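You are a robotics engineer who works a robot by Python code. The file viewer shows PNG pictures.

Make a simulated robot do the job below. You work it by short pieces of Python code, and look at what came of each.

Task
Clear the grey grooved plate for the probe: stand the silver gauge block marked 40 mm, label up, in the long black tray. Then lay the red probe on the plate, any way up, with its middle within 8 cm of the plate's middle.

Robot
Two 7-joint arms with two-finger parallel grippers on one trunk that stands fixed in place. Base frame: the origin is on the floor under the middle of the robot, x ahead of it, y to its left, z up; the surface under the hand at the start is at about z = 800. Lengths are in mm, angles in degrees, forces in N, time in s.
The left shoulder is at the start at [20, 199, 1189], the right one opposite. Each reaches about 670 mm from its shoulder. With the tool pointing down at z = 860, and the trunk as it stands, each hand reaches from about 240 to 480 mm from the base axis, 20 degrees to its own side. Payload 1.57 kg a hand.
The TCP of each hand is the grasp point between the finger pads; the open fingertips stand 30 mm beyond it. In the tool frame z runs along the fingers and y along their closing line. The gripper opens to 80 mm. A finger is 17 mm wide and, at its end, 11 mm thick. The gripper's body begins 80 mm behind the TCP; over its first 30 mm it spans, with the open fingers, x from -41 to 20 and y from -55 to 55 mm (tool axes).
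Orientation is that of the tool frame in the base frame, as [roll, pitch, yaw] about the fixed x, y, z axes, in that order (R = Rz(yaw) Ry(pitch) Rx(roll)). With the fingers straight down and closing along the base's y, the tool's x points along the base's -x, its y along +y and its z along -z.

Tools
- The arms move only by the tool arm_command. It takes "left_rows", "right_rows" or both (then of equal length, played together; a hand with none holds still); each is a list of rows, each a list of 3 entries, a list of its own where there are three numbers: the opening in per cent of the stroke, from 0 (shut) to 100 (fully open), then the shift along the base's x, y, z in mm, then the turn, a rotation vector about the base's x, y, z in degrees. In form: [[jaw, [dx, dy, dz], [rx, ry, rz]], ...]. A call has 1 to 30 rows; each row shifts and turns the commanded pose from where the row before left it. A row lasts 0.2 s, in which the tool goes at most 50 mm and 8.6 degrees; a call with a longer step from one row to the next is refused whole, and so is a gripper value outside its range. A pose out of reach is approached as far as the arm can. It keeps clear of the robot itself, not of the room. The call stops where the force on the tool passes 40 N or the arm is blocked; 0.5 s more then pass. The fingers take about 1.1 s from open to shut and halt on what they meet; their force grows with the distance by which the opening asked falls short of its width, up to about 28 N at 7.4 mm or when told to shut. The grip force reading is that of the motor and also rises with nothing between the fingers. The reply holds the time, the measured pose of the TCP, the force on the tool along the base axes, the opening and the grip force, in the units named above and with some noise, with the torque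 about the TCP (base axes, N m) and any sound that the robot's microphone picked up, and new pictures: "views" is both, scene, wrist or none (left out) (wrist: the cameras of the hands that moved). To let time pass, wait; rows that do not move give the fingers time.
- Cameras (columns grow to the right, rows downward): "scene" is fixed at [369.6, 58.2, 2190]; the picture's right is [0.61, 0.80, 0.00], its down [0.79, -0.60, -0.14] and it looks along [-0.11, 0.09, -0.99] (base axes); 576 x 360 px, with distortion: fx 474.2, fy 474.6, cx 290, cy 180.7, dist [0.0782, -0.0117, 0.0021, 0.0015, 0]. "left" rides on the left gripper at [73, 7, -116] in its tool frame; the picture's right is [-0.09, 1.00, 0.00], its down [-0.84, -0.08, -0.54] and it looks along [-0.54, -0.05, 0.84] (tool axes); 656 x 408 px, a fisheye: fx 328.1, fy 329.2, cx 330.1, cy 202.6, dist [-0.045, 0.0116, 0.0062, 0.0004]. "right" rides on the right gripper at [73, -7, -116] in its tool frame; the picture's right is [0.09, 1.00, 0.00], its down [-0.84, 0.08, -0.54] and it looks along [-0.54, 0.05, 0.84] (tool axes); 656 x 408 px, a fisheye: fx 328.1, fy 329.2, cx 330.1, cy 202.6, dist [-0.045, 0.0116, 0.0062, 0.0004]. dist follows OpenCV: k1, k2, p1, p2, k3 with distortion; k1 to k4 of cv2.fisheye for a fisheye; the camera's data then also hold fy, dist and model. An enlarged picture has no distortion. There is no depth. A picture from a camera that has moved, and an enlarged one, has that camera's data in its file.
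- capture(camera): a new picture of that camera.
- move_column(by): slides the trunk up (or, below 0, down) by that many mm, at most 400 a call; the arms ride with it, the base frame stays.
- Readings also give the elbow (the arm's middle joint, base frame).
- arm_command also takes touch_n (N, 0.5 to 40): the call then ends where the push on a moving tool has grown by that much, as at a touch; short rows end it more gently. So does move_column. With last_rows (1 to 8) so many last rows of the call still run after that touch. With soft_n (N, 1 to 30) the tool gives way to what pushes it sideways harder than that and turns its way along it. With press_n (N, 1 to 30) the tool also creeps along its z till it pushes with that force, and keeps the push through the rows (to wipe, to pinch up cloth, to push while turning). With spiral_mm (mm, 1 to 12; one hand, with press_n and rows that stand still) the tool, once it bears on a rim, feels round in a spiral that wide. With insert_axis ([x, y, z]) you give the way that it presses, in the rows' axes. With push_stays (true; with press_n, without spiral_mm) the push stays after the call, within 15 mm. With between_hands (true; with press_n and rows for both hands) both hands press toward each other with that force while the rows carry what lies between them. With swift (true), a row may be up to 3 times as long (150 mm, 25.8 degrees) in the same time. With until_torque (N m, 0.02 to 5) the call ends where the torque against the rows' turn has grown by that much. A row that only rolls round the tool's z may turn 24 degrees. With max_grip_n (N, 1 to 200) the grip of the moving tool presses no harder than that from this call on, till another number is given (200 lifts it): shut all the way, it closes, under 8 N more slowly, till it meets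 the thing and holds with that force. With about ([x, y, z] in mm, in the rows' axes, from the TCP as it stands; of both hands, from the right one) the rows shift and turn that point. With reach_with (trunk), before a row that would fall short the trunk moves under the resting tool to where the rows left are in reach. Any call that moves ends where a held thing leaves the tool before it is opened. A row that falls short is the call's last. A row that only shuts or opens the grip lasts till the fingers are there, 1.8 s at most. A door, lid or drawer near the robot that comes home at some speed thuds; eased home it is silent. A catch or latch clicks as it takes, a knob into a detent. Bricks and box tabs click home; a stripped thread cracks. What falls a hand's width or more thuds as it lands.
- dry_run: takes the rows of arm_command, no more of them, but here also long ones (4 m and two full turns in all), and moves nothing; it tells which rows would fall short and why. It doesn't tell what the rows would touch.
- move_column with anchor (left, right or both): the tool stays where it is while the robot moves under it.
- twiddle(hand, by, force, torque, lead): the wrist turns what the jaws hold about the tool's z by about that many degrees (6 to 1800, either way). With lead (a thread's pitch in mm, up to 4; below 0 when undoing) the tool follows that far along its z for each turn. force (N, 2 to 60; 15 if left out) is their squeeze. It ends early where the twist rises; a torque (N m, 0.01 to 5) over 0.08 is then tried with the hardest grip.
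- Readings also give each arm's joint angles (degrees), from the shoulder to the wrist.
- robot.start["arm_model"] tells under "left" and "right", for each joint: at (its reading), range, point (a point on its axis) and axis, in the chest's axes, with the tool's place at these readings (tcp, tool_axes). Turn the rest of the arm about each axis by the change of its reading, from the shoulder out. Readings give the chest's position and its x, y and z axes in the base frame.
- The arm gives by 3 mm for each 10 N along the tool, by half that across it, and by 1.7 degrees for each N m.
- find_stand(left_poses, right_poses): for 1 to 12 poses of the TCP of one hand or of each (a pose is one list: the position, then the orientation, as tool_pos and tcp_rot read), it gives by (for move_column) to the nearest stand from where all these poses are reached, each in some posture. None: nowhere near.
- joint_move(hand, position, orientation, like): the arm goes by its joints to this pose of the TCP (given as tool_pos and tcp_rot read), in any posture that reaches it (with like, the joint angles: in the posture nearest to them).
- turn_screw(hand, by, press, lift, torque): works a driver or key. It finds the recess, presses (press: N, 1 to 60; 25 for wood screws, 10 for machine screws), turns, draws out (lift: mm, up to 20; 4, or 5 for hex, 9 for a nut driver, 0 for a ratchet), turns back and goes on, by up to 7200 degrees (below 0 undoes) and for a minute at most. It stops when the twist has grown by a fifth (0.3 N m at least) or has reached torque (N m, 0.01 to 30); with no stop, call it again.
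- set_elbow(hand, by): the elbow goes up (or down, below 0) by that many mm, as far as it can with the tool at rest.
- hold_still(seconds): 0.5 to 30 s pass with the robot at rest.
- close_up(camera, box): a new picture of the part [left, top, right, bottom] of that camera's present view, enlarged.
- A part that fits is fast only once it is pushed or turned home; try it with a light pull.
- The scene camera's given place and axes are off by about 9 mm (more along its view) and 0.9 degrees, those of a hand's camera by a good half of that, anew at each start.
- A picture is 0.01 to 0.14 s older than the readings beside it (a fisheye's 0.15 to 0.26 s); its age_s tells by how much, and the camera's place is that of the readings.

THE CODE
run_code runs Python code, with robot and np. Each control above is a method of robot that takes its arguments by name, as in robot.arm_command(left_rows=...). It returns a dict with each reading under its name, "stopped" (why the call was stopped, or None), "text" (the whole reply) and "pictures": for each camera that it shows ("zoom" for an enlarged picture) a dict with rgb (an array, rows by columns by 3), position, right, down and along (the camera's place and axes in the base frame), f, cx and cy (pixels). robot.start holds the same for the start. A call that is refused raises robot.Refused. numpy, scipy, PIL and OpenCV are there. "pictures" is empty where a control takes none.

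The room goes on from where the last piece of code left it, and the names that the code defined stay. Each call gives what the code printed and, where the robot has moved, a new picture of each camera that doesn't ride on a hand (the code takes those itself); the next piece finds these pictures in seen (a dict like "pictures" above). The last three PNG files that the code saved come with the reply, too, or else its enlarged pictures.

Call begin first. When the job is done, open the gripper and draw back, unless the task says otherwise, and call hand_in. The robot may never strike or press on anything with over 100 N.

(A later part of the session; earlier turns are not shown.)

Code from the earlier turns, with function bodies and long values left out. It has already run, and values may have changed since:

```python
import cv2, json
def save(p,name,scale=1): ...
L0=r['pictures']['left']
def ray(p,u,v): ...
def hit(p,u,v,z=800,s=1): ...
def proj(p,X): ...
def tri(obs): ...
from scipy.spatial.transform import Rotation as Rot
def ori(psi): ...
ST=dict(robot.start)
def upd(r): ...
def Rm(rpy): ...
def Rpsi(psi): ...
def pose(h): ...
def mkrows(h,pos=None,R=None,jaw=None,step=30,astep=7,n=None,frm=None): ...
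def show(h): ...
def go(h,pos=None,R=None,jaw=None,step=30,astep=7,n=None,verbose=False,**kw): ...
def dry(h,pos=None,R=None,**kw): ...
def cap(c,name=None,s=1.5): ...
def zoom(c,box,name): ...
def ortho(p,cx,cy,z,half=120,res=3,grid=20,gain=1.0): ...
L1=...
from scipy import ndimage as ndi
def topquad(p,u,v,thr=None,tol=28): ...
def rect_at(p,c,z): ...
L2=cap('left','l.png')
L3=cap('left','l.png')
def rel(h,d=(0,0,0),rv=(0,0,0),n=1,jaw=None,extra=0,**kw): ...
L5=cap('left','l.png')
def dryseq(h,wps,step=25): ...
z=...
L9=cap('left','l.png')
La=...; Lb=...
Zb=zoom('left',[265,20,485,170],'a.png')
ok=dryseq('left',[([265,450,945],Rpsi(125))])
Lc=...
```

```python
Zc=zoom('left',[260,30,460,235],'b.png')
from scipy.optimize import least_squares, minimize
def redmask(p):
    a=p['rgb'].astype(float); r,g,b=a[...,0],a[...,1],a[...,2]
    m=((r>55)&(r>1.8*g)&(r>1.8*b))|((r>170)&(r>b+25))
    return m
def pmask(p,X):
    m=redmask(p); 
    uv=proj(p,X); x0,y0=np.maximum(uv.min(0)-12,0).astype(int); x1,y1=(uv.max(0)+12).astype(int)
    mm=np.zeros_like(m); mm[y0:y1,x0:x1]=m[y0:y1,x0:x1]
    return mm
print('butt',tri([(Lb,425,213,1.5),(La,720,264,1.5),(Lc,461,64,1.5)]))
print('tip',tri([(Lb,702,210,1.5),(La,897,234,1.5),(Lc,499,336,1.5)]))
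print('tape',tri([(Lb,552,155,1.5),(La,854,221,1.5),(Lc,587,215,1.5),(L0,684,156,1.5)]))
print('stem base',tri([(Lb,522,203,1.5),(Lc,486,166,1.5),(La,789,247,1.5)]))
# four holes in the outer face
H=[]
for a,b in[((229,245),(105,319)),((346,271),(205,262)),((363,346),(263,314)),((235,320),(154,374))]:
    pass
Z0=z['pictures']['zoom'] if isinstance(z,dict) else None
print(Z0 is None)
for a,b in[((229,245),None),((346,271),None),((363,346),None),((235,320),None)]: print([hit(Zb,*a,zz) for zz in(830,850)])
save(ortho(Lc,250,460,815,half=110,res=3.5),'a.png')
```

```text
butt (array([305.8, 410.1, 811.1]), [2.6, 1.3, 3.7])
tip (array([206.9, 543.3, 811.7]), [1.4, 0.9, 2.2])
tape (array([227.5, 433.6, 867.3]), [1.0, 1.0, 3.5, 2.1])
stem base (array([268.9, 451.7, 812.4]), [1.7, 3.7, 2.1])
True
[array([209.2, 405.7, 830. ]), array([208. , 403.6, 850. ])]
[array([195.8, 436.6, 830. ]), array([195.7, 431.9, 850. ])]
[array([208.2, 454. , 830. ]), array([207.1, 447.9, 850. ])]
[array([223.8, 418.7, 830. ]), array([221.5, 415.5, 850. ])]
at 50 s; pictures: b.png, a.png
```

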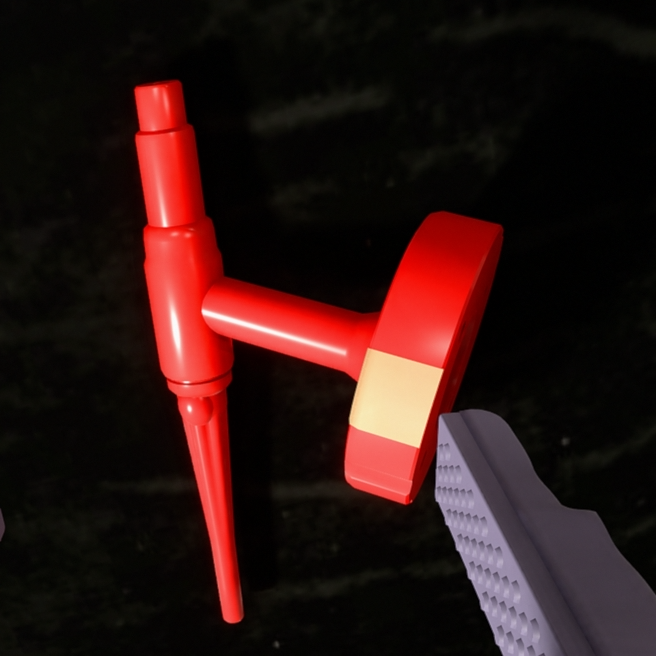

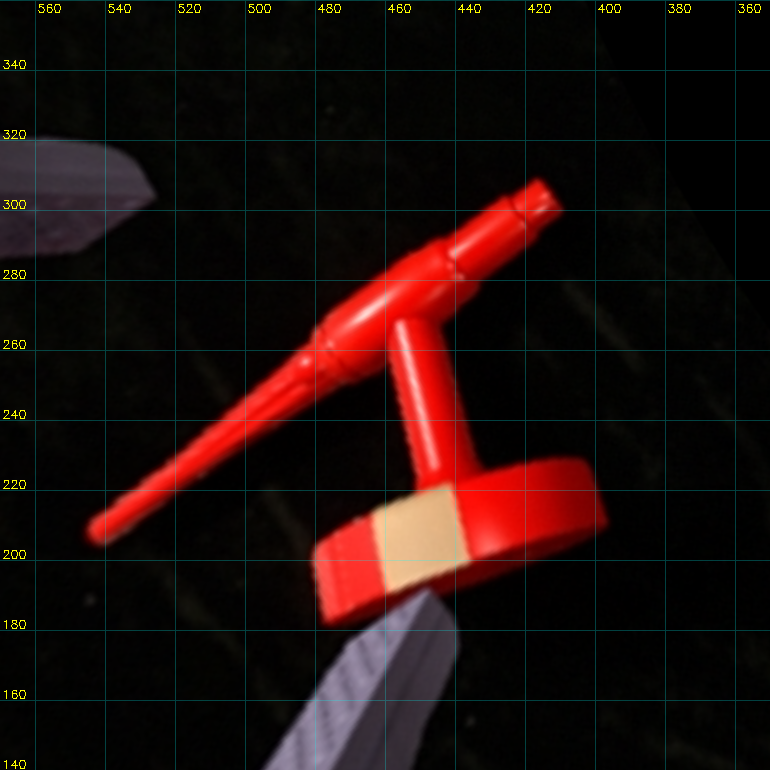

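```python
def rays(p,uv):
    uv=np.array(uv,float).reshape(-1,1,2)
    K=np.array([[p['f'],0,p['cx']],[0,p.get('fy',p['f']),p['cy']],[0,0,1.]])
    if p.get('model')=='fisheye': n=cv2.fisheye.undistortPoints(uv,K,np.array(p['dist'],float))[:,0]
    else: n=(uv[:,0]-[p['cx'],p['cy']])/p['f']
    d=n[:,:1]*p['right']+n[:,1:]*p['down']+p['along']
    return d/np.linalg.norm(d,axis=1)[:,None]
def contour(p,box3,N=120):
    m=pmask(p,box3); m=ndi.binary_closing(m,iterations=1)
    lab,k=ndi.label(m); i=np.argmax(np.bincount(lab[lab>0])); m=lab==i
    holes=ndi.binary_fill_holes(m)&~m; l2,k2=ndi.label(holes)
    a=p['rgb'].astype(float)
    for j in range(1,k2+1):
        if a[l2==j].mean()>60: m|=l2==j
    cs=cv2.findContours(m.astype(np.uint8),cv2.RETR_LIST,cv2.CHAIN_APPROX_NONE)[0]
    c=np.vstack([x[:,0] for x in cs if len(x)>15])
    fing=ndi.binary_dilation((a[...,2]>45)&(a[...,2]>a[...,0]*0.95),iterations=3)
    c=c[~fing[c[:,1],c[:,0]]]
    c=c[(c[:,0]>2)&(c[:,0]<m.shape[1]-3)&(c[:,1]>2)]
    return c[np.linspace(0,len(c)-1,min(N,len(c))).astype(int)]
box3=np.array([[x,y,z_] for x in(170,320) for y in(385,550) for z_ in(795,880)],float)
views=[Zb,Zc,La,L0,L5,L1,L9]
obs=[]
for p in views:
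    c=contour(p,box3); Rc=np.stack([p['right'],p['down'],p['along']],1)
    obs.append((p,c,rays(p,c),Rc))
def sd_cyl(X,C,n,r,h):
    d=X-C; a=d@n; rad=np.sqrt(np.maximum((d*d).sum(-1)-a*a,0))
    q1=rad-r;q2=np.abs(a)-h
    return np.minimum(np.maximum(q1,q2),0)+np.hypot(np.maximum(q1,0),np.maximum(q2,0))
def nvec(az,el): az,el=np.radians([az,el]); return np.array([np.cos(el)*np.cos(az),np.cos(el)*np.sin(az),np.sin(el)])
def sdf(X,q):
    C=q[:3];n=nvec(q[3],q[4]);r,t,rs=q[5:8];B=q[8:11];T=q[11:14]
    s=sd_cyl(X,C,n,r,t/2)
    s=np.minimum(s,sd_cyl(X,C-n*30,n,rs,30))
    L=np.linalg.norm(T-B);u=(T-B)/L
    s=np.minimum(s,sd_cyl(X,B+u*5,u,q[14],5))
    s=np.minimum(s,sd_cyl(X,B+u*21,u,q[15],11))
    s=np.minimum(s,sd_cyl(X,B+u*55,u,q[16],23))
    a=(X-B)@u; rr=q[17]+(q[18]-q[17])*np.clip((a-78)/(L-78),0,1)
    s=np.minimum(s,sd_cyl(X,B+u*(78+L)/2,u,rr,(L-78)/2))
    return s
ts=np.linspace(-110,110,147)
def res(x):
    q=x[:19];dp=x[19:22];dr=Rot.from_rotvec(x[22:25],degrees=True).as_matrix()
    out=[]
    for p,c,d,Rc in obs:
        o=p['position']+Rc@dp; dd=d@(Rc@dr@Rc.T).T
        t0=(np.array([240,460,825])-o)@dd.T
        X=o+dd[:,None,:]*(t0[:,None]+ts)[...,None]
        out.append(sdf(X,q).min(1)*(300/t0.mean()))
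    out.append(dp/3*2);out.append(x[22:25]/0.4*2)
    return np.concatenate(out)
x0=np.array([216,430,835,195,22,35,17,6.5,306,410,808,207,542,808,5.5,7.5,11,6,3.5,0,0,0,0,0,0],float)
import time;t=time.time()
sol=least_squares(res,x0,loss='soft_l1',f_scale=0.7,max_nfev=25,diff_step=None,x_scale=1.0)
x=sol.x;print(time.time()-t,np.round(x,1),np.median(np.abs(sol.fun)))
q=x[:19];C=q[:3];n=nvec(q[3],q[4])
up=np.array([0,0,1.])-n*n[2];up/=np.linalg.norm(up)
print('n',n,'up',up,'top',C+up*q[5],'low',C-up*q[5]-n*q[6]/2)
```

```text
27.519737482070923 [ 2.132e+02  4.298e+02  8.355e+02  2.035e+02  2.700e+01  3.640e+01
  1.150e+01  7.900e+00  3.032e+02  4.108e+02  8.078e+02  2.034e+02
  5.410e+02  8.088e+02  6.100e+00  7.700e+00  1.040e+01  7.300e+00
  3.200e+00  4.000e-01 -1.500e+00  3.300e+00  4.000e-01  6.000e-01
 -2.000e-01] 0.39642412399069604
n [-0.81682134 -0.35497     0.45475179] up [0.41707093 0.18124853 0.89061822] top [228.44312102 436.44734294 867.97340503] low [202.76591745 425.28867628 800.45436352]
at 50 s; pictures: none, as the robot has not moved
```

```python
def corr(p,x):
    Rc=np.stack([p['right'],p['down'],p['along']],1); dr=Rot.from_rotvec(x[22:25],degrees=True).as_matrix()
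    R2=Rc@dr; o=dict(p); o['position']=p['position']+Rc@x[19:22]; o['right'],o['down'],o['along']=R2.T
    return o
def overlay(p,x,c=None):
    q=x[:19];C=q[:3];n=nvec(q[3],q[4]);a=np.cross(n,[0,0,1]);a/=np.linalg.norm(a);b=np.cross(n,a)
    im=p['rgb'].copy();pc=corr(p,x);th=np.linspace(0,2*np.pi,90)[:,None]
    for s in(-1,1):
        for u,v in proj(pc,C+s*n*q[6]/2+q[5]*(np.cos(th)*a+np.sin(th)*b)): cv2.circle(im,(int(round(u)),int(round(v))),1,(0,255,0),-1)
    for u,v in proj(pc,np.vstack([np.linspace(q[8:11],q[11:14],30),np.linspace(C,C-n*70,15)])): cv2.circle(im,(int(round(u)),int(round(v))),1,(0,255,255),-1)
    if c is not None:
        for u,v in c: cv2.circle(im,(int(u),int(v)),1,(255,255,255),-1)
    return im
save(np.hstack([overlay(obs[0][0],x,obs[0][1]),overlay(obs[1][0],x,obs[1][1])]),'a.png')
```

```text
at 50 s; pictures: a.png
```

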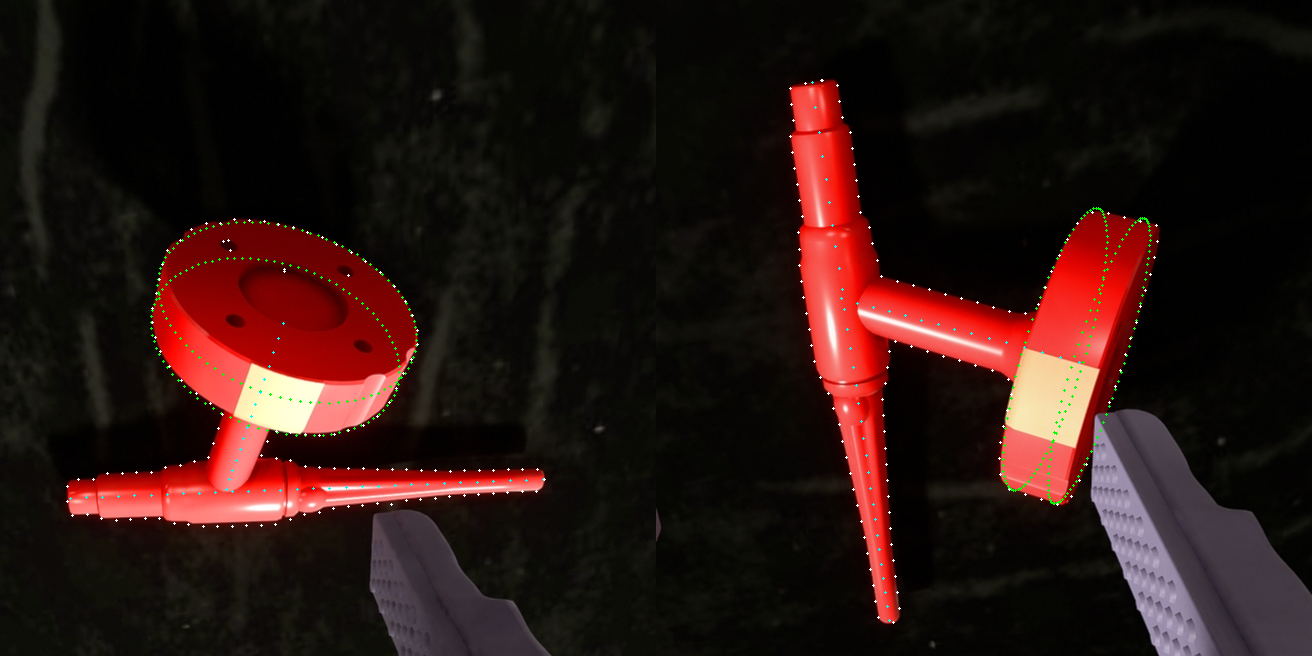

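```python
edges=[(0,1,[(248,363),(325,382),(207,337),(172,290),(168,252),(400,365),(290,377)]),(0,-1,[(233,414),(302,433)]),
       (1,1,[(447,368),(420,448),(503,226),(411,500)]),(1,-1,[(367,349),(349,424)])]
edg=[(i,s,rays(obs[i][0],pts)) for i,s,pts in edges]
def res2(x):
    q=x[:19];dp=x[19:22];dr=Rot.from_rotvec(x[22:25],degrees=True).as_matrix()
    C=q[:3];n=nvec(q[3],q[4]);a=np.cross(n,[0,0,1]);a/=np.linalg.norm(a);b=np.cross(n,a)
    th=np.linspace(0,2*np.pi,1500)[:,None]; circ=q[5]*(np.cos(th)*a+np.sin(th)*b)
    out=[res(x)]
    for i,s,d in edg:
        p,c,_,Rc=obs[i]; o=p['position']+Rc@dp; dd=d@(Rc@dr@Rc.T).T
        V=C+s*n*q[6]/2+circ-o
        D=np.linalg.norm(np.cross(V[None],dd[:,None]),axis=2).min(1)
        out.append(4*D)
    return np.concatenate(out)
x0=x.copy();x0[4]=22;x0[6]=16;x0[5]=35
ts=np.linspace(-90,90,91)
sol=least_squares(res2,x0,loss='soft_l1',f_scale=1.5,max_nfev=15)
x=sol.x;np.set_printoptions(suppress=True);print(np.round(x,1),np.median(np.abs(sol.fun)),sol.fun[-15:].round(1))
q=x[:19];C=q[:3];n=nvec(q[3],q[4])
up=np.array([0,0,1.])-n*n[2];up/=np.linalg.norm(up)
print('n',n,'up',up,'top',C+up*q[5],'low',C-up*q[5]-n*q[6]/2)
save(np.hstack([overlay(obs[0][0],x),overlay(obs[1][0],x)]),'a.png')
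```

```text
[213.1 429.9 837.7 201.3  23.   35.6  16.5   7.9 302.9 411.  810.5 203.
 541.4 811.3   6.2   7.7  10.3   7.3   3.2  -0.   -0.3   1.3   0.4   0.6
  -0.1] 0.38074301953868755 [0.8 1.8 0.2 2.8 0.7 3.  0.5 1.9 1.6 4.7 2.5 2.  0.7 2.  1. ]
n [-0.85761929 -0.33493872  0.390263  ] up [0.36352323 0.14197209 0.92070342] top [226.03807249 434.90845581 870.41301765] low [207.23660708 427.56564196 801.70388778]
at 50 s; pictures: a.png
```

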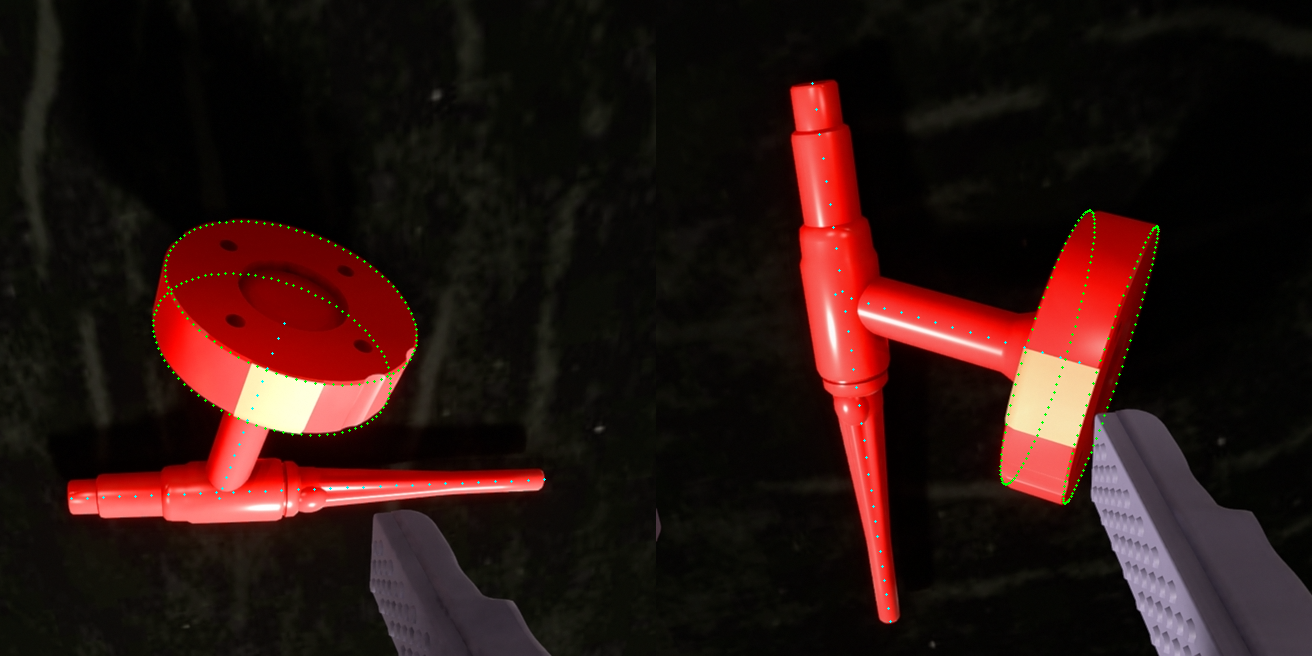

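```python
XC=x.copy()
cc=lambda p:corr(p,XC)
cs=[tri([(cc(L1),330,56,1.5),(cc(L2),290,67,1.5),(cc(L3),245,57,1.5),(cc(La),147,173,1.5),(cc(L5),349,122,1.5)]),
    tri([(cc(L1),617,28,1.5),(cc(L2),643,30,1.5),(cc(L3),709,8,1.5),(cc(La),328,58,1.5),(cc(Lb),96,8,1.5)]),
    tri([(cc(La),427,287,1.5),(cc(Lb),158,208,1.5),(cc(L0),413,362,1.5)]),
    tri([(cc(L1),378,295,1.5),(cc(La),252,344,1.5),(cc(Lb),51,253,1.5),(cc(L2),355,347,1.5)])]
for c_ in cs: print(c_)
PC=np.mean([c_[0] for c_ in cs],0);print('plate centre',PC)
# probe outline
a=np.cross(n,[0,0,1]);a/=np.linalg.norm(a);b=np.cross(n,a);th=np.linspace(0,2*np.pi,60)[:,None]
B=q[8:11];T=q[11:14];u=(T-B)/np.linalg.norm(T-B);w=np.cross(u,[0,0,1])
PTS=np.vstack([C+s*n*q[6]/2+q[5]*(np.cos(th)*a+np.sin(th)*b) for s in(-1,1)]+[B+6*w,B-6*w,T+3*w,T-3*w,B+32*u+10*w,B+78*u+10*w,B+32*u-10*w,B+78*u-10*w])
LOW=C-up*q[5]-n*q[6]/2
pa=44.5
for dth in range(-120,61,10):
    Q=Rot.from_euler('z',dth-pa,degrees=True).apply(PTS)[:,:2]
    print(dth,(Q.max(0)-Q.min(0)).round(0))
```

```text
(array([396. ,  36.3, 815.3]), [0.8, 0.8, 1.8, 1.4, 0.2])
(array([289.6, 142.6, 815.2]), [0.6, 0.5, 1.8, 0.1, 2.0])
(array([399.1, 245.1, 811.4]), [1.3, 1.6, 1.7])
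(array([501.6, 142. , 812.3]), [1.3, 0.3, 0.7, 1.0])
plate centre [396.575 141.5   813.55 ]
-120 [137. 141.]
-110 [150. 131.]
-100 [160. 117.]
-90 [164. 100.]
-80 [165.  95.]
-70 [162. 101.]
-60 [155. 110.]
-50 [150. 117.]
-40 [148. 123.]
-30 [141. 137.]
-20 [131. 150.]
-10 [117. 160.]
0 [100. 164.]
10 [ 95. 165.]
20 [101. 162.]
30 [110. 155.]
40 [117. 150.]
50 [123. 148.]
60 [137. 141.]
at 50 s; pictures: none, as the robot has not moved
```

```python
zt=-up; yt=n; xt=np.cross(yt,zt); RG=Rot.from_matrix(np.stack([xt,yt,zt],1))
G=C+up*45; PRE=G+up*55
print('G',G,'PRE',PRE,RG.as_euler('xyz',degrees=True))
def place(dth):
    Rz=Rot.from_euler('z',dth,degrees=True); Rp=Rot.from_euler('z',pa,degrees=True)
    Q=Rp.inv().apply(Rz.apply(PTS)); mid=Rp.apply((Q.max(0)+Q.min(0))/2)
    t=PC-mid; t[2]=PC[2]-801
    f=lambda X:Rz.apply(X)+t
    return f,Rz
for dth in(-30,-120):
    f,Rz=place(dth)
    toP=lambda X:Rot.from_euler('z',-pa,degrees=True).apply(f(X)-PC).round(1)
    print(dth,'G',f(G).round(1),'low',toP(LOW),'shaft',toP(B+32*u),toP(B+78*u),'ends',toP(B),toP(T))
    dryseq('left',[(PRE,RG),(G,RG),(G+[0,0,80],RG),(f(G)+[0,0,70],Rz*RG),(f(G)+[0,0,-10],Rz*RG)],step=60)
```

```text
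G [229.46646462 436.2473964  879.09618316] PRE [249.46024217 444.05586151 929.73487125] [157.02913471   0.         -68.66712945]
-30 G [369.  132.5 891.6] low [-40.3  32.    0.7] shaft [-11.4 -39.1   9.6] [16.3 -2.4  9.9] ends [-30.7 -64.6   9.5] [68.3 66.4 10.3]
15 every row is in reach
-120 G [387.6 169.  891.6] low [32.  40.3  0.7] shaft [-39.1  11.4   9.6] [ -2.4 -16.3   9.9] ends [-64.6  30.7   9.5] [ 66.4 -68.3  10.3]
27 every row is in reach
at 50 s; pictures: scene
```

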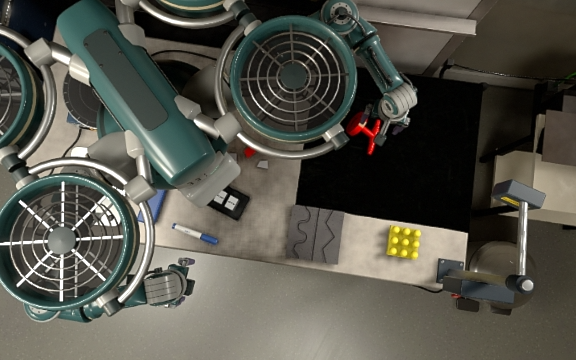

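```python
go('left',PRE,RG,jaw=50,step=10,astep=4)
upd(robot.hold_still(seconds=0.6)); show('left')
Ld=cap('left'); Zd=zoom('left',[230,80,430,280],'b.png'); save(overlay(Zd,XC),'b.png')
ims=[]
for dth in(-30,-120):
    f,Rz=place(dth); im=ortho(cc(La),PC[0],PC[1],PC[2],half=115,res=3,grid=0,gain=1.4)
    px=lambda X:(int((PC[1]+115-X[1])*3),int((PC[0]+115-X[0])*3))
    for X in f(PTS): cv2.circle(im,px(X),2,(255,0,0),-1)
    cv2.line(im,px(f(B)),px(f(T)),(255,0,0),1);cv2.line(im,px(f(B+32*u)),px(f(B+78*u)),(0,255,0),3);cv2.circle(im,px(f(LOW)),5,(0,255,0),-1)
    ims.append(im)
save(np.hstack(ims),'a.png')
```

```text
left t 51.9 pos [251.3, 442.5, 929.5] rot [157.1, 0.1, -68.5] F [0.3, -0.3, 0.3] T [0.02, 0.01, -0.02] w 40.2 gf 0.1 
   q [59.7, 70.8, -63.3, 65.0, 87.7, -106.3, 104.4] elb [113.1, 415.8, 1151.5] chest [-1.2, 0.0, 1190.3] stopped None
left t 52.5 pos [251.5, 442.3, 929.8] rot [157.2, 0.2, -68.5] F [0.4, -0.3, 0.3] T [0.0, 0.0, -0.01] w 40.2 gf 0.0 
   q [59.7, 70.9, -63.2, 65.3, 87.7, -106.3, 104.6] elb [113.1, 415.8, 1151.5] chest [-1.2, 0.0, 1190.3] stopped None
at 53 s; pictures: scene, b.png, a.png
```

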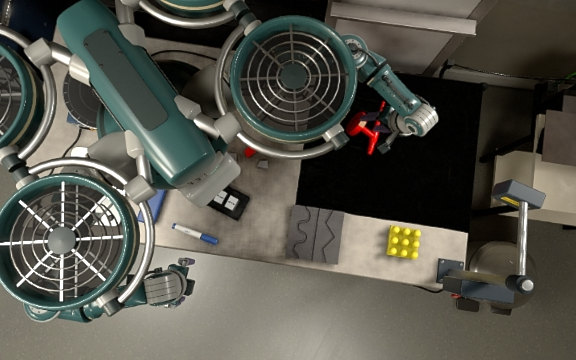

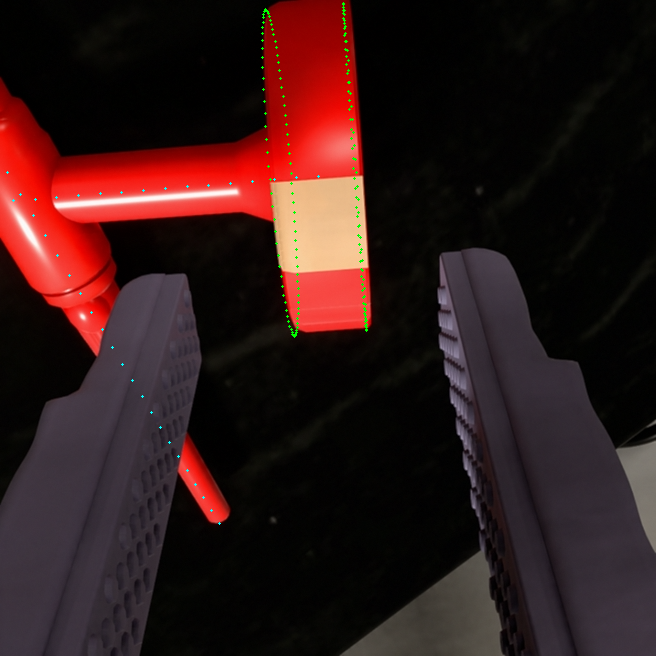

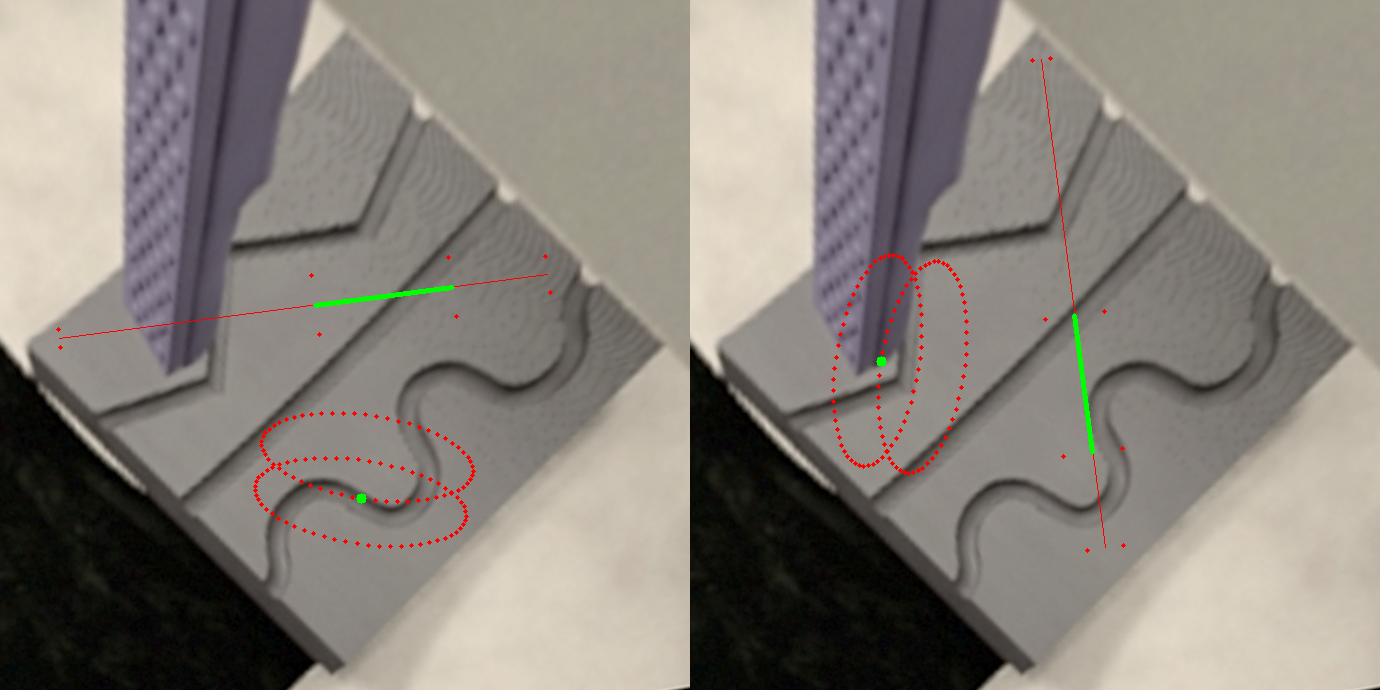

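```python
Gt=C+up*46+n*0.7
go('left',Gt+up*20,RG,step=6,touch_n=4)
upd(robot.hold_still(seconds=0.5)); show('left')
if not ST['stopped']:
    go('left',Gt,RG,step=4,touch_n=4)
    upd(robot.hold_still(seconds=0.5)); show('left')
p,R=pose('left'); print('C in tool',R.inv().apply(C-p).round(1))
Zd=zoom('left',[230,80,430,280],'b.png'); save(overlay(Zd,XC),'b.png')
```

```text
left t 54.3 pos [236.0, 438.6, 898.6] rot [157.1, 0.2, -68.9] F [-0.7, -0.2, -0.4] T [-0.03, 0.0, 0.02] w 40.2 gf 0.2 
   q [52.8, 73.1, -64.3, 69.5, 89.9, -99.1, 105.5] elb [101.1, 421.2, 1142.9] chest [-1.2, 0.0, 1190.3] stopped None
left t 54.9 pos [236.0, 438.8, 898.7] rot [157.1, 0.2, -68.9] F [-0.1, 0.3, 0.1] T [-0.04, 0.01, 0.02] w 40.2 gf 0.0 
   q [52.8, 73.1, -64.3, 69.4, 89.9, -99.1, 105.5] elb [101.1, 421.2, 1142.9] chest [-1.2, 0.0, 1190.3] stopped None
left t 56.2 pos [227.6, 435.6, 880.2] rot [156.7, -0.1, -68.5] F [-0.3, 1.3, -0.3] T [0.02, -0.01, 0.0] w 40.2 gf 0.1 
   q [49.8, 72.7, -64.9, 68.9, 90.7, -95.7, 105.3] elb [99.3, 420.1, 1139.2] chest [-1.2, 0.0, 1190.3] stopped None
left t 56.8 pos [227.6, 435.5, 880.2] rot [156.8, -0.1, -68.5] F [0.0, 0.2, -0.1] T [-0.03, 0.02, -0.03] w 40.2 gf 0.1 
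   q [49.7, 72.8, -64.9, 69.0, 90.7, -95.6, 105.4] elb [99.3, 420.1, 1139.2] chest [-1.2, 0.0, 1190.3] stopped None
C in tool [-0.1 -2.5 45.2]
at 57 s; pictures: scene, b.png
```

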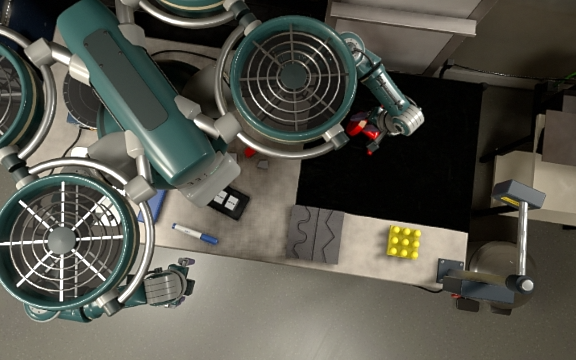

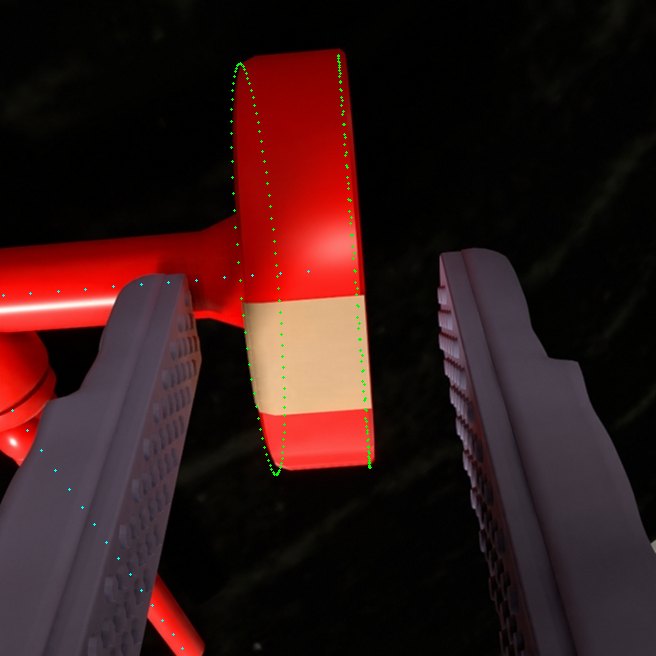

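```python
rel('left',-1.3*n,n=1,extra=2)
rel('left',jaw=28,n=1,extra=1)
rel('left',jaw=0,n=1,extra=3)
pG,RGm=pose('left')
Ze=zoom('left',[230,80,430,280],'a.png'); Le=cap('left')
rel('left',[0,0,25],n=8,extra=3)
upd(robot.hold_still(seconds=1.0)); show('left')
Zg=zoom('left',[230,80,430,280],'b.png'); Lg=cap('left','l.png')
save(np.hstack([Ze['rgb'],Zg['rgb']]),'a.png')
```

```text
left t 57.4 pos [229.4, 436.6, 879.6] rot [156.8, -0.1, -68.4] F [0.7, 1.4, -1.1] T [-0.01, 0.0, -0.03] w 40.2 gf 0.1 
   q [50.0, 72.4, -64.8, 68.4, 90.5, -95.9, 105.2] elb [98.7, 422.1, 1137.3] chest [-1.2, 0.0, 1190.3] stopped None
left t 58.4 pos [229.4, 436.6, 879.6] rot [156.8, -0.1, -68.4] F [0.8, 0.8, 0.2] T [0.02, 0.03, -0.01] w 21.9 gf 0.0 
   q [50.0, 72.4, -64.8, 68.4, 90.5, -95.9, 105.2] elb [98.7, 422.1, 1137.3] chest [-1.2, 0.0, 1190.3] stopped None
left t 59.8 pos [229.5, 436.6, 879.8] rot [156.8, -0.1, -68.5] F [-0.1, 0.1, 0.1] T [0.02, -0.02, 0.0] w 16.9 gf 27.7 
   q [50.0, 72.5, -64.8, 68.5, 90.5, -95.8, 105.2] elb [98.7, 422.1, 1137.3] chest [-1.2, 0.0, 1190.3] stopped None
left t 62.1 pos [228.7, 436.6, 903.7] rot [156.8, -0.1, -68.4] F [0.1, 0.1, -0.8] T [0.03, 0.04, 0.04] w 16.9 gf 27.9 
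   q [52.0, 75.0, -63.3, 72.2, 91.1, -99.6, 107.0] elb [96.6, 425.0, 1149.2] chest [-1.2, 0.0, 1190.3] stopped None
left t 63.1 pos [228.7, 436.5, 903.6] rot [156.8, -0.1, -68.5] F [0.6, 0.5, 0.1] T [0.04, 0.0, 0.0] w 16.9 gf 28.0 
   q [52.0, 74.9, -63.3, 72.2, 91.1, -99.6, 107.0] elb [96.6, 425.0, 1149.2] chest [-1.2, 0.0, 1190.3] stopped None
at 63 s; pictures: scene, b.png, l.png, a.png
```

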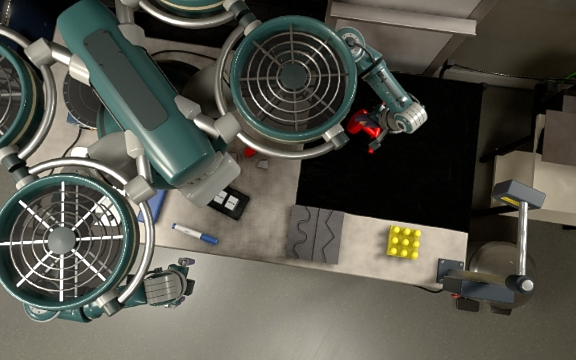

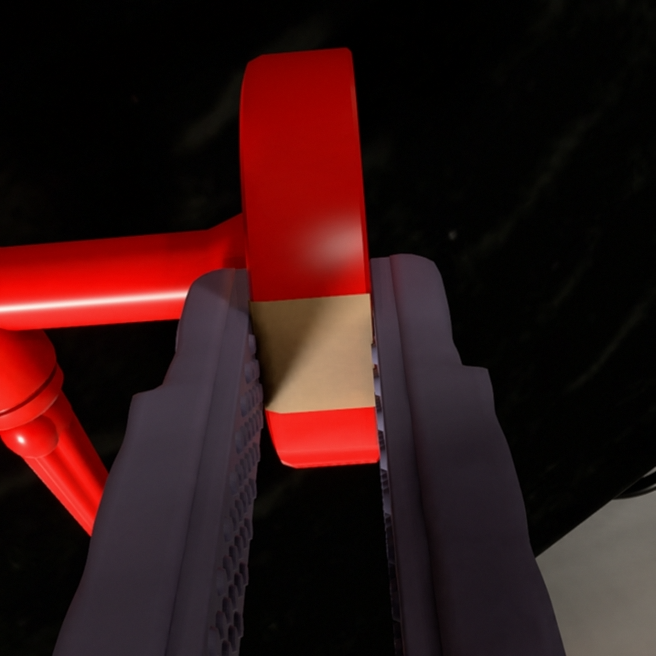

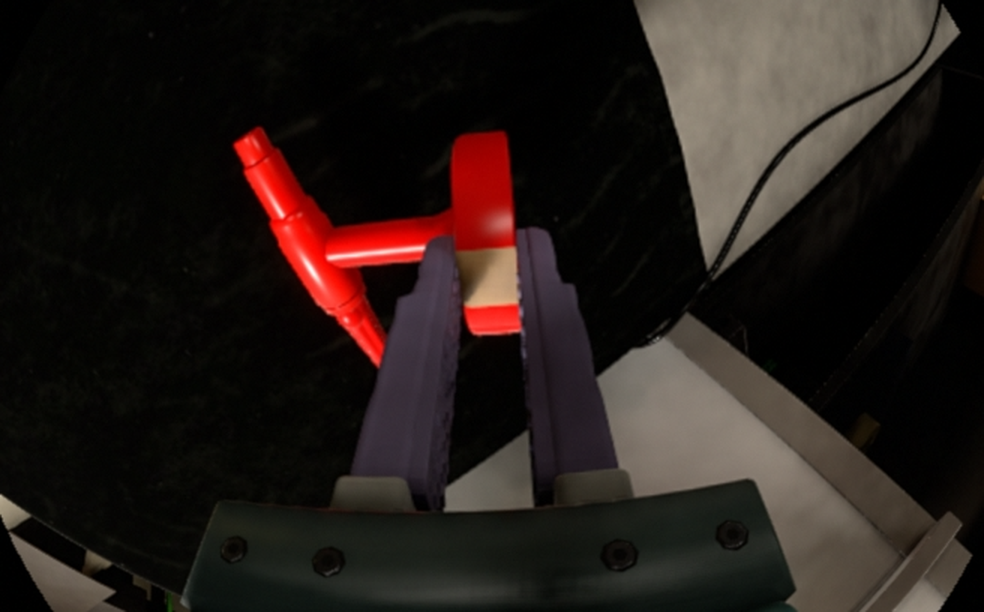

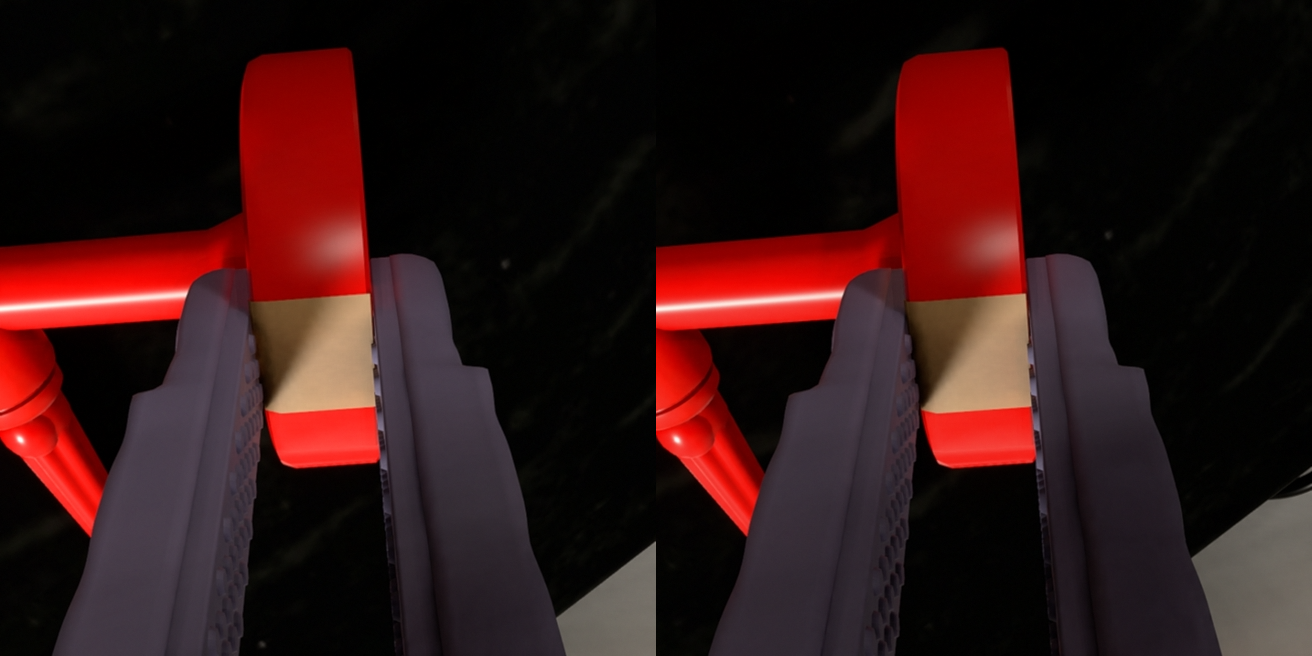

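```python
f0,Rz=place(-120); f=lambda X:f0(X)+np.array([2,5,0.])
PT=f(pG); RT=Rz*RGm; print(PT,RT.as_euler('xyz',degrees=True))
mid=np.array([320,300,965.]); Rmid=Rot.from_euler('z',-60,degrees=True)*RGm
ok=dryseq('left',[(pG+[0,0,75],RGm),(mid,Rmid),(PT+[0,0,60],RT),(PT+[0,0,-10],RT)],step=50)
if ok:
    go('left',pG+[0,0,75],RGm,step=12)
    go('left',mid,Rmid,step=15,astep=4)
    if not ST['stopped']:
        go('left',PT+[0,0,55],RT,step=15,astep=4)
    upd(robot.hold_still(seconds=0.6)); show('left')
    Lh=cap('left','l.png')
```

```text
[389.86686314 173.84243964 892.35      ] [156.8  -0.1 171.5]
22 every row is in reach
left t 64.6 pos [232.0, 436.1, 955.5] rot [156.8, -0.1, -68.5] F [-0.3, 0.2, -1.1] T [0.0, -0.02, 0.02] w 16.9 gf 28.1 
   q [57.7, 77.4, -59.7, 75.6, 91.4, -109.0, 109.2] elb [90.2, 427.0, 1159.5] chest [-1.2, -0.1, 1190.3] stopped None
left t 68.3 pos [319.7, 299.9, 963.7] rot [156.8, -0.2, -128.4] F [0.1, -0.5, 0.7] T [-0.02, 0.01, 0.01] w 16.9 gf 28.1 
   q [84.9, 49.5, -88.9, 87.4, 86.9, -110.3, 89.7] elb [195.2, 365.7, 1166.1] chest [-0.2, 0.2, 1185.0] stopped None
left t 71.8 pos [389.2, 173.0, 949.0] rot [156.7, -0.1, 171.2] F [0.0, -0.1, -0.1] T [0.01, 0.01, 0.02] w 16.9 gf 28.4 
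   q [89.6, 23.1, -99.3, 84.5, 76.7, -99.2, 52.6] elb [250.6, 270.3, 1177.4] chest [-0.0, -0.2, 1183.6] stopped None
left t 72.4 pos [389.1, 173.2, 948.9] rot [157.0, -0.2, 171.3] F [-1.0, 0.2, -0.1] T [0.02, 0.0, 0.03] w 16.9 gf 27.7 
   q [89.6, 23.2, -99.2, 84.6, 76.7, -99.2, 52.7] elb [251.5, 267.2, 1175.5] chest [-0.0, -0.1, 1183.6] stopped None
at 72 s; pictures: scene, l.png
```

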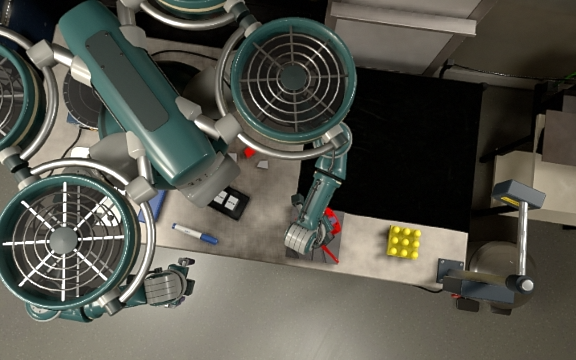

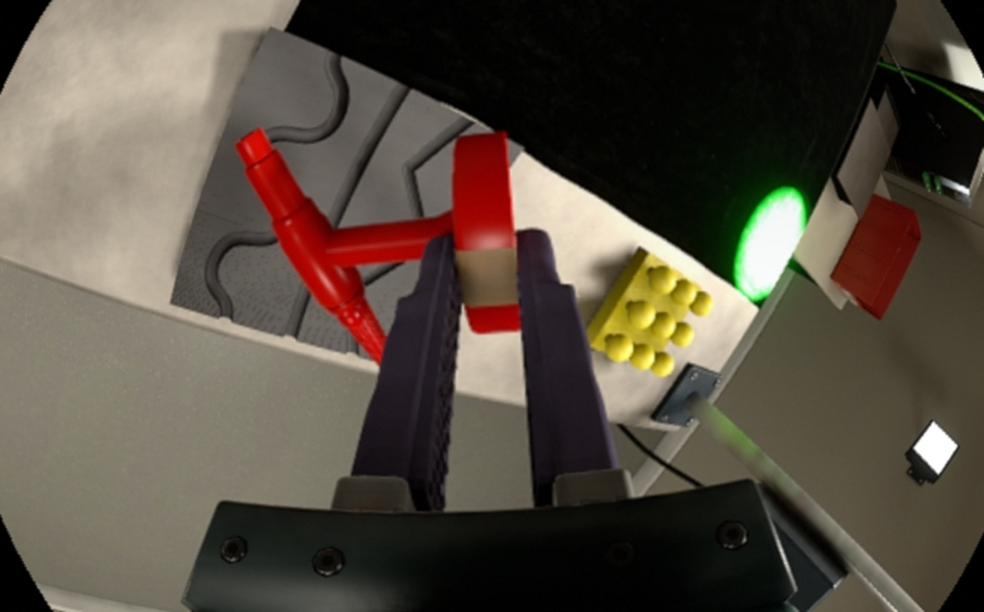

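```python
go('left',PT+[0,0,14],RT,step=8,touch_n=3)
upd(robot.hold_still(seconds=0.6)); show('left')
p,R=pose('left')
if p[2]<PT[2]+18:
    rel('left',[0,0,-26],n=26,touch_n=2.5)
upd(robot.hold_still(seconds=1.0)); show('left')
Li=cap('left','l.png'); Zs=zoom('scene',[270,190,366,280],'a.png')
```

```text
left t 74.6 pos [389.6, 174.4, 903.8] rot [156.9, -0.1, 171.3] F [-0.4, 0.2, -0.8] T [-0.02, 0.02, 0.01] w 16.9 gf 28.6 
   q [83.6, 21.7, -102.0, 80.8, 72.2, -93.4, 52.9] elb [250.5, 261.4, 1154.2] chest [0.1, -0.2, 1189.1] stopped None
left t 75.2 pos [389.5, 174.5, 903.8] rot [157.0, -0.2, 171.3] F [-0.1, -0.4, -1.0] T [-0.01, -0.02, 0.01] w 16.9 gf 28.2 
   q [83.6, 21.8, -102.0, 80.8, 72.2, -93.4, 52.9] elb [250.5, 261.4, 1154.2] chest [0.1, -0.2, 1189.1] stopped None
left t 78.8 pos [391.5, 173.7, 893.8] rot [156.9, -0.2, 171.3] F [-0.4, 0.5, -0.3] T [0.0, -0.03, 0.0] w 16.9 gf 28.5 
   q [82.0, 21.0, -102.4, 79.2, 71.0, -92.1, 52.7] elb [249.1, 260.0, 1151.7] chest [0.2, -0.2, 1189.1] stopped stopped in row 15 (left hand): the force on the tool changed by as much as was asked; the commanded pose now lies on the row's line, as far along as the tool got
["stopped in row 15 (left hand): the force on the tool changed by as much as was asked; the commanded pose now lies on the row's line, as far along as the tool got"]
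left t 79.8 pos [391.5, 173.7, 893.8] rot [156.9, -0.2, 171.3] F [-1.1, 0.1, 0.3] T [0.01, -0.03, -0.02] w 16.9 gf 28.1 
   q [82.0, 21.0, -102.4, 79.2, 71.0, -92.1, 52.7] elb [248.0, 260.8, 1150.0] chest [0.2, -0.2, 1189.1] stopped None
at 80 s; pictures: scene, l.png, a.png
```

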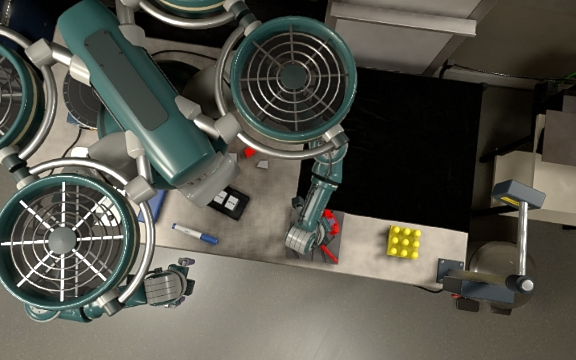

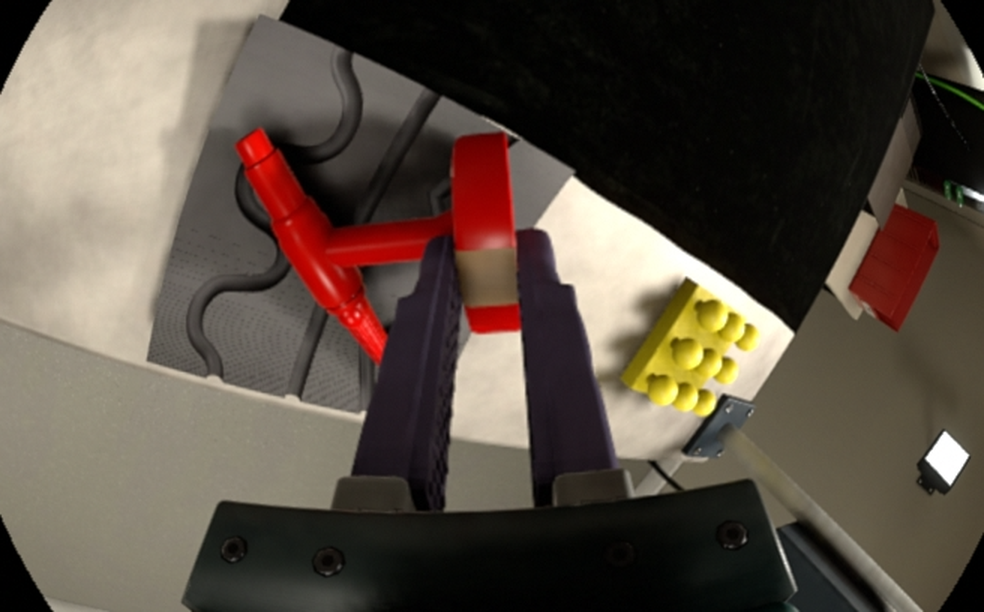

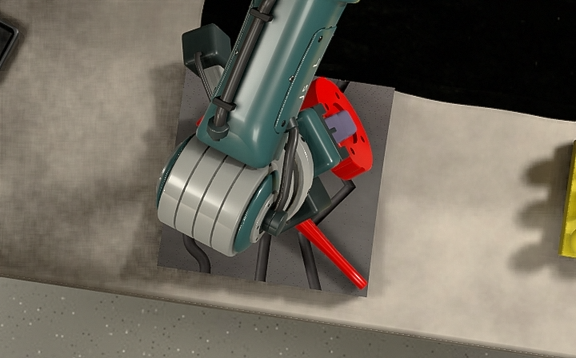

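```python
rel('left',jaw=28,n=1,extra=2)
rel('left',jaw=50,n=1,extra=2)
Lj=cap('left','a.png')
p,R=pose('left')
rel('left',R.apply([0,0,-55]),n=11,extra=1)
upd(robot.hold_still(seconds=1.0))
Lk=cap('left','l.png')
```

```text
left t 80.7 pos [391.5, 173.7, 893.8] rot [156.9, -0.2, 171.3] F [-0.4, 0.3, 0.3] T [-0.03, 0.03, -0.02] w 21.8 gf 0.1 
   q [82.0, 21.0, -102.4, 79.2, 71.1, -92.1, 52.7] elb [248.0, 260.8, 1150.0] chest [0.1, -0.2, 1189.1] stopped None
left t 81.9 pos [391.5, 173.7, 893.8] rot [156.9, -0.2, 171.3] F [0.1, -0.4, -0.1] T [0.0, -0.03, 0.03] w 40.1 gf 0.2 
   q [82.0, 21.0, -102.4, 79.2, 71.0, -92.1, 52.7] elb [248.0, 260.8, 1150.0] chest [0.1, -0.2, 1189.1] stopped None
left t 84.5 pos [385.3, 152.4, 944.1] rot [156.9, -0.1, 171.3] F [-0.3, -0.1, -0.6] T [0.0, -0.02, 0.0] w 40.1 gf 0.1 
   q [87.4, 19.4, -98.2, 82.8, 75.5, -99.8, 54.8] elb [253.4, 254.8, 1173.3] chest [0.1, -0.2, 1189.1] stopped None
at 85 s; pictures: scene, a.png, l.png
```

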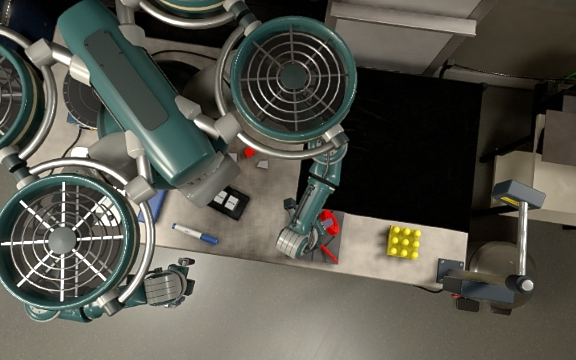

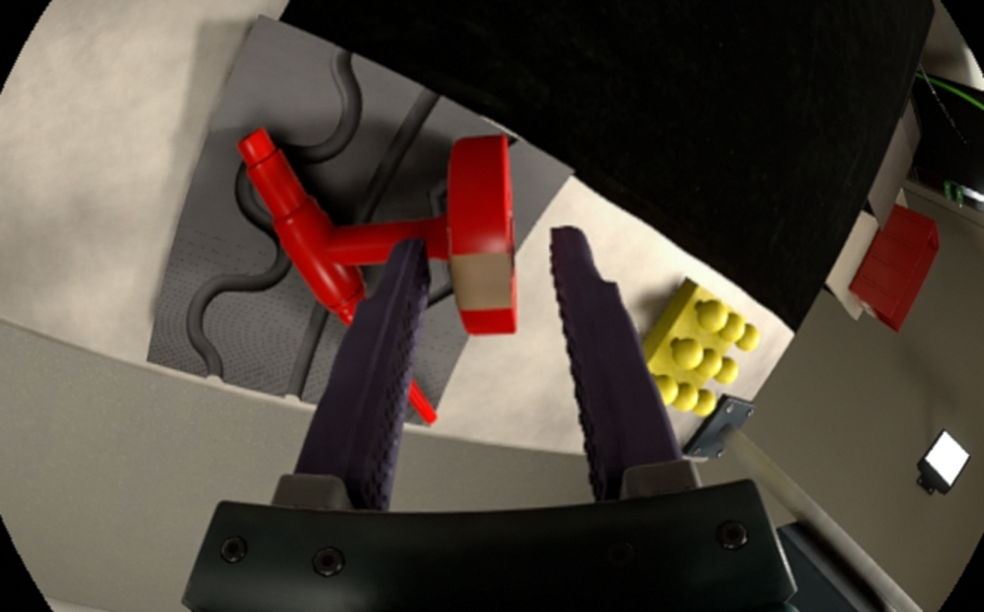

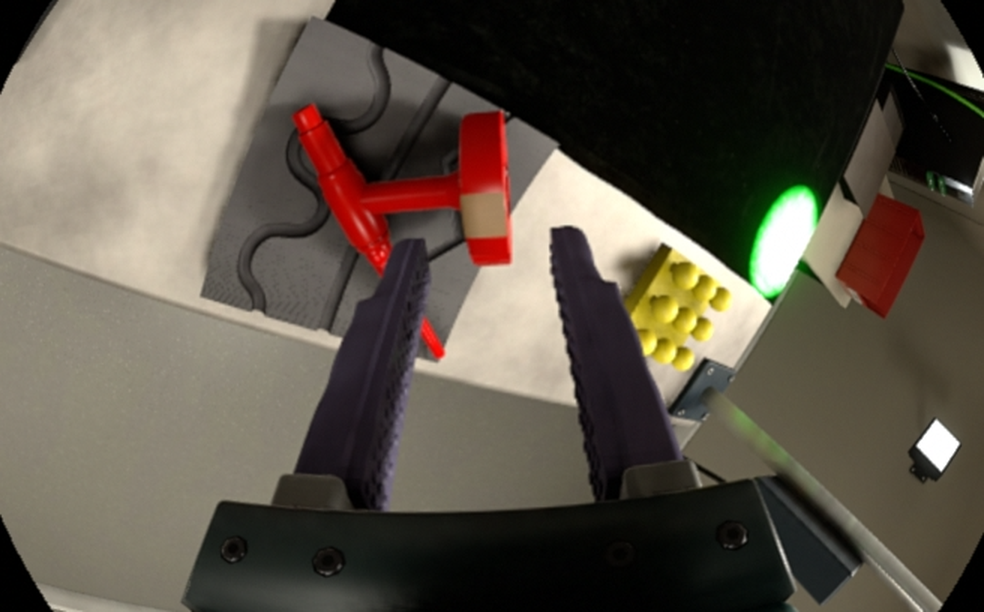

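```python
p,R=pose('left')
ok=dryseq('left',[(p+[-10,0,50],R),([260,300,1010],Rpsi(0))])
if ok:
    go('left',p+[-10,0,50],R,step=15,jaw=100)
    go('left',[260,300,1010],Rpsi(0),step=20,astep=4)
upd(robot.hold_still(seconds=3))
S1=cap('scene'); Zs=zoom('scene',[190,170,370,282],'a.png'); Zt=zoom('right',[430,70,570,220],'b.png')
Zp=zoom('scene',[270,190,366,280],'c.png')
m=redmask(Zp); ys,xs=np.nonzero(m)
print('probe centroid',hit(Zp,xs.mean(),ys.mean(),835),'box middle',hit(Zp,(xs.min()+xs.max())/2,(ys.min()+ys.max())/2,835))
print('plate middle',np.mean([hit(Zp,a_,b_,813) for a_,b_ in[(188,58),(395,87),(366,297),(157,267)]],0))
```

```text
11 every row is in reach
left t 86.7 pos [377.6, 154.4, 994.0] rot [157.0, -0.1, 171.3] F [-0.3, -0.2, -0.6] T [0.03, 0.0, -0.02] w 79.8 gf 0.0 
   q [96.3, 21.2, -98.7, 87.6, 83.5, -103.3, 56.1] elb [249.5, 262.8, 1206.7] chest [-0.0, -0.4, 1186.2] stopped None
left t 89.2 pos [257.9, 298.6, 1010.8] rot [179.9, 0.3, 180.0] F [0.2, -0.1, 0.4] T [-0.02, 0.02, 0.0] w 79.8 gf 0.1 
   q [96.8, 81.2, -88.8, 124.9, 95.2, -96.0, 43.9] elb [81.1, 430.2, 1194.3] chest [-0.0, -0.5, 1186.2] stopped None
probe centroid [469.7 208.7 835. ] box middle [449.3 183.6 835. ]
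plate middle [380.475 140.775 813.   ]
at 92 s; pictures: scene, a.png, b.png, c.png
```

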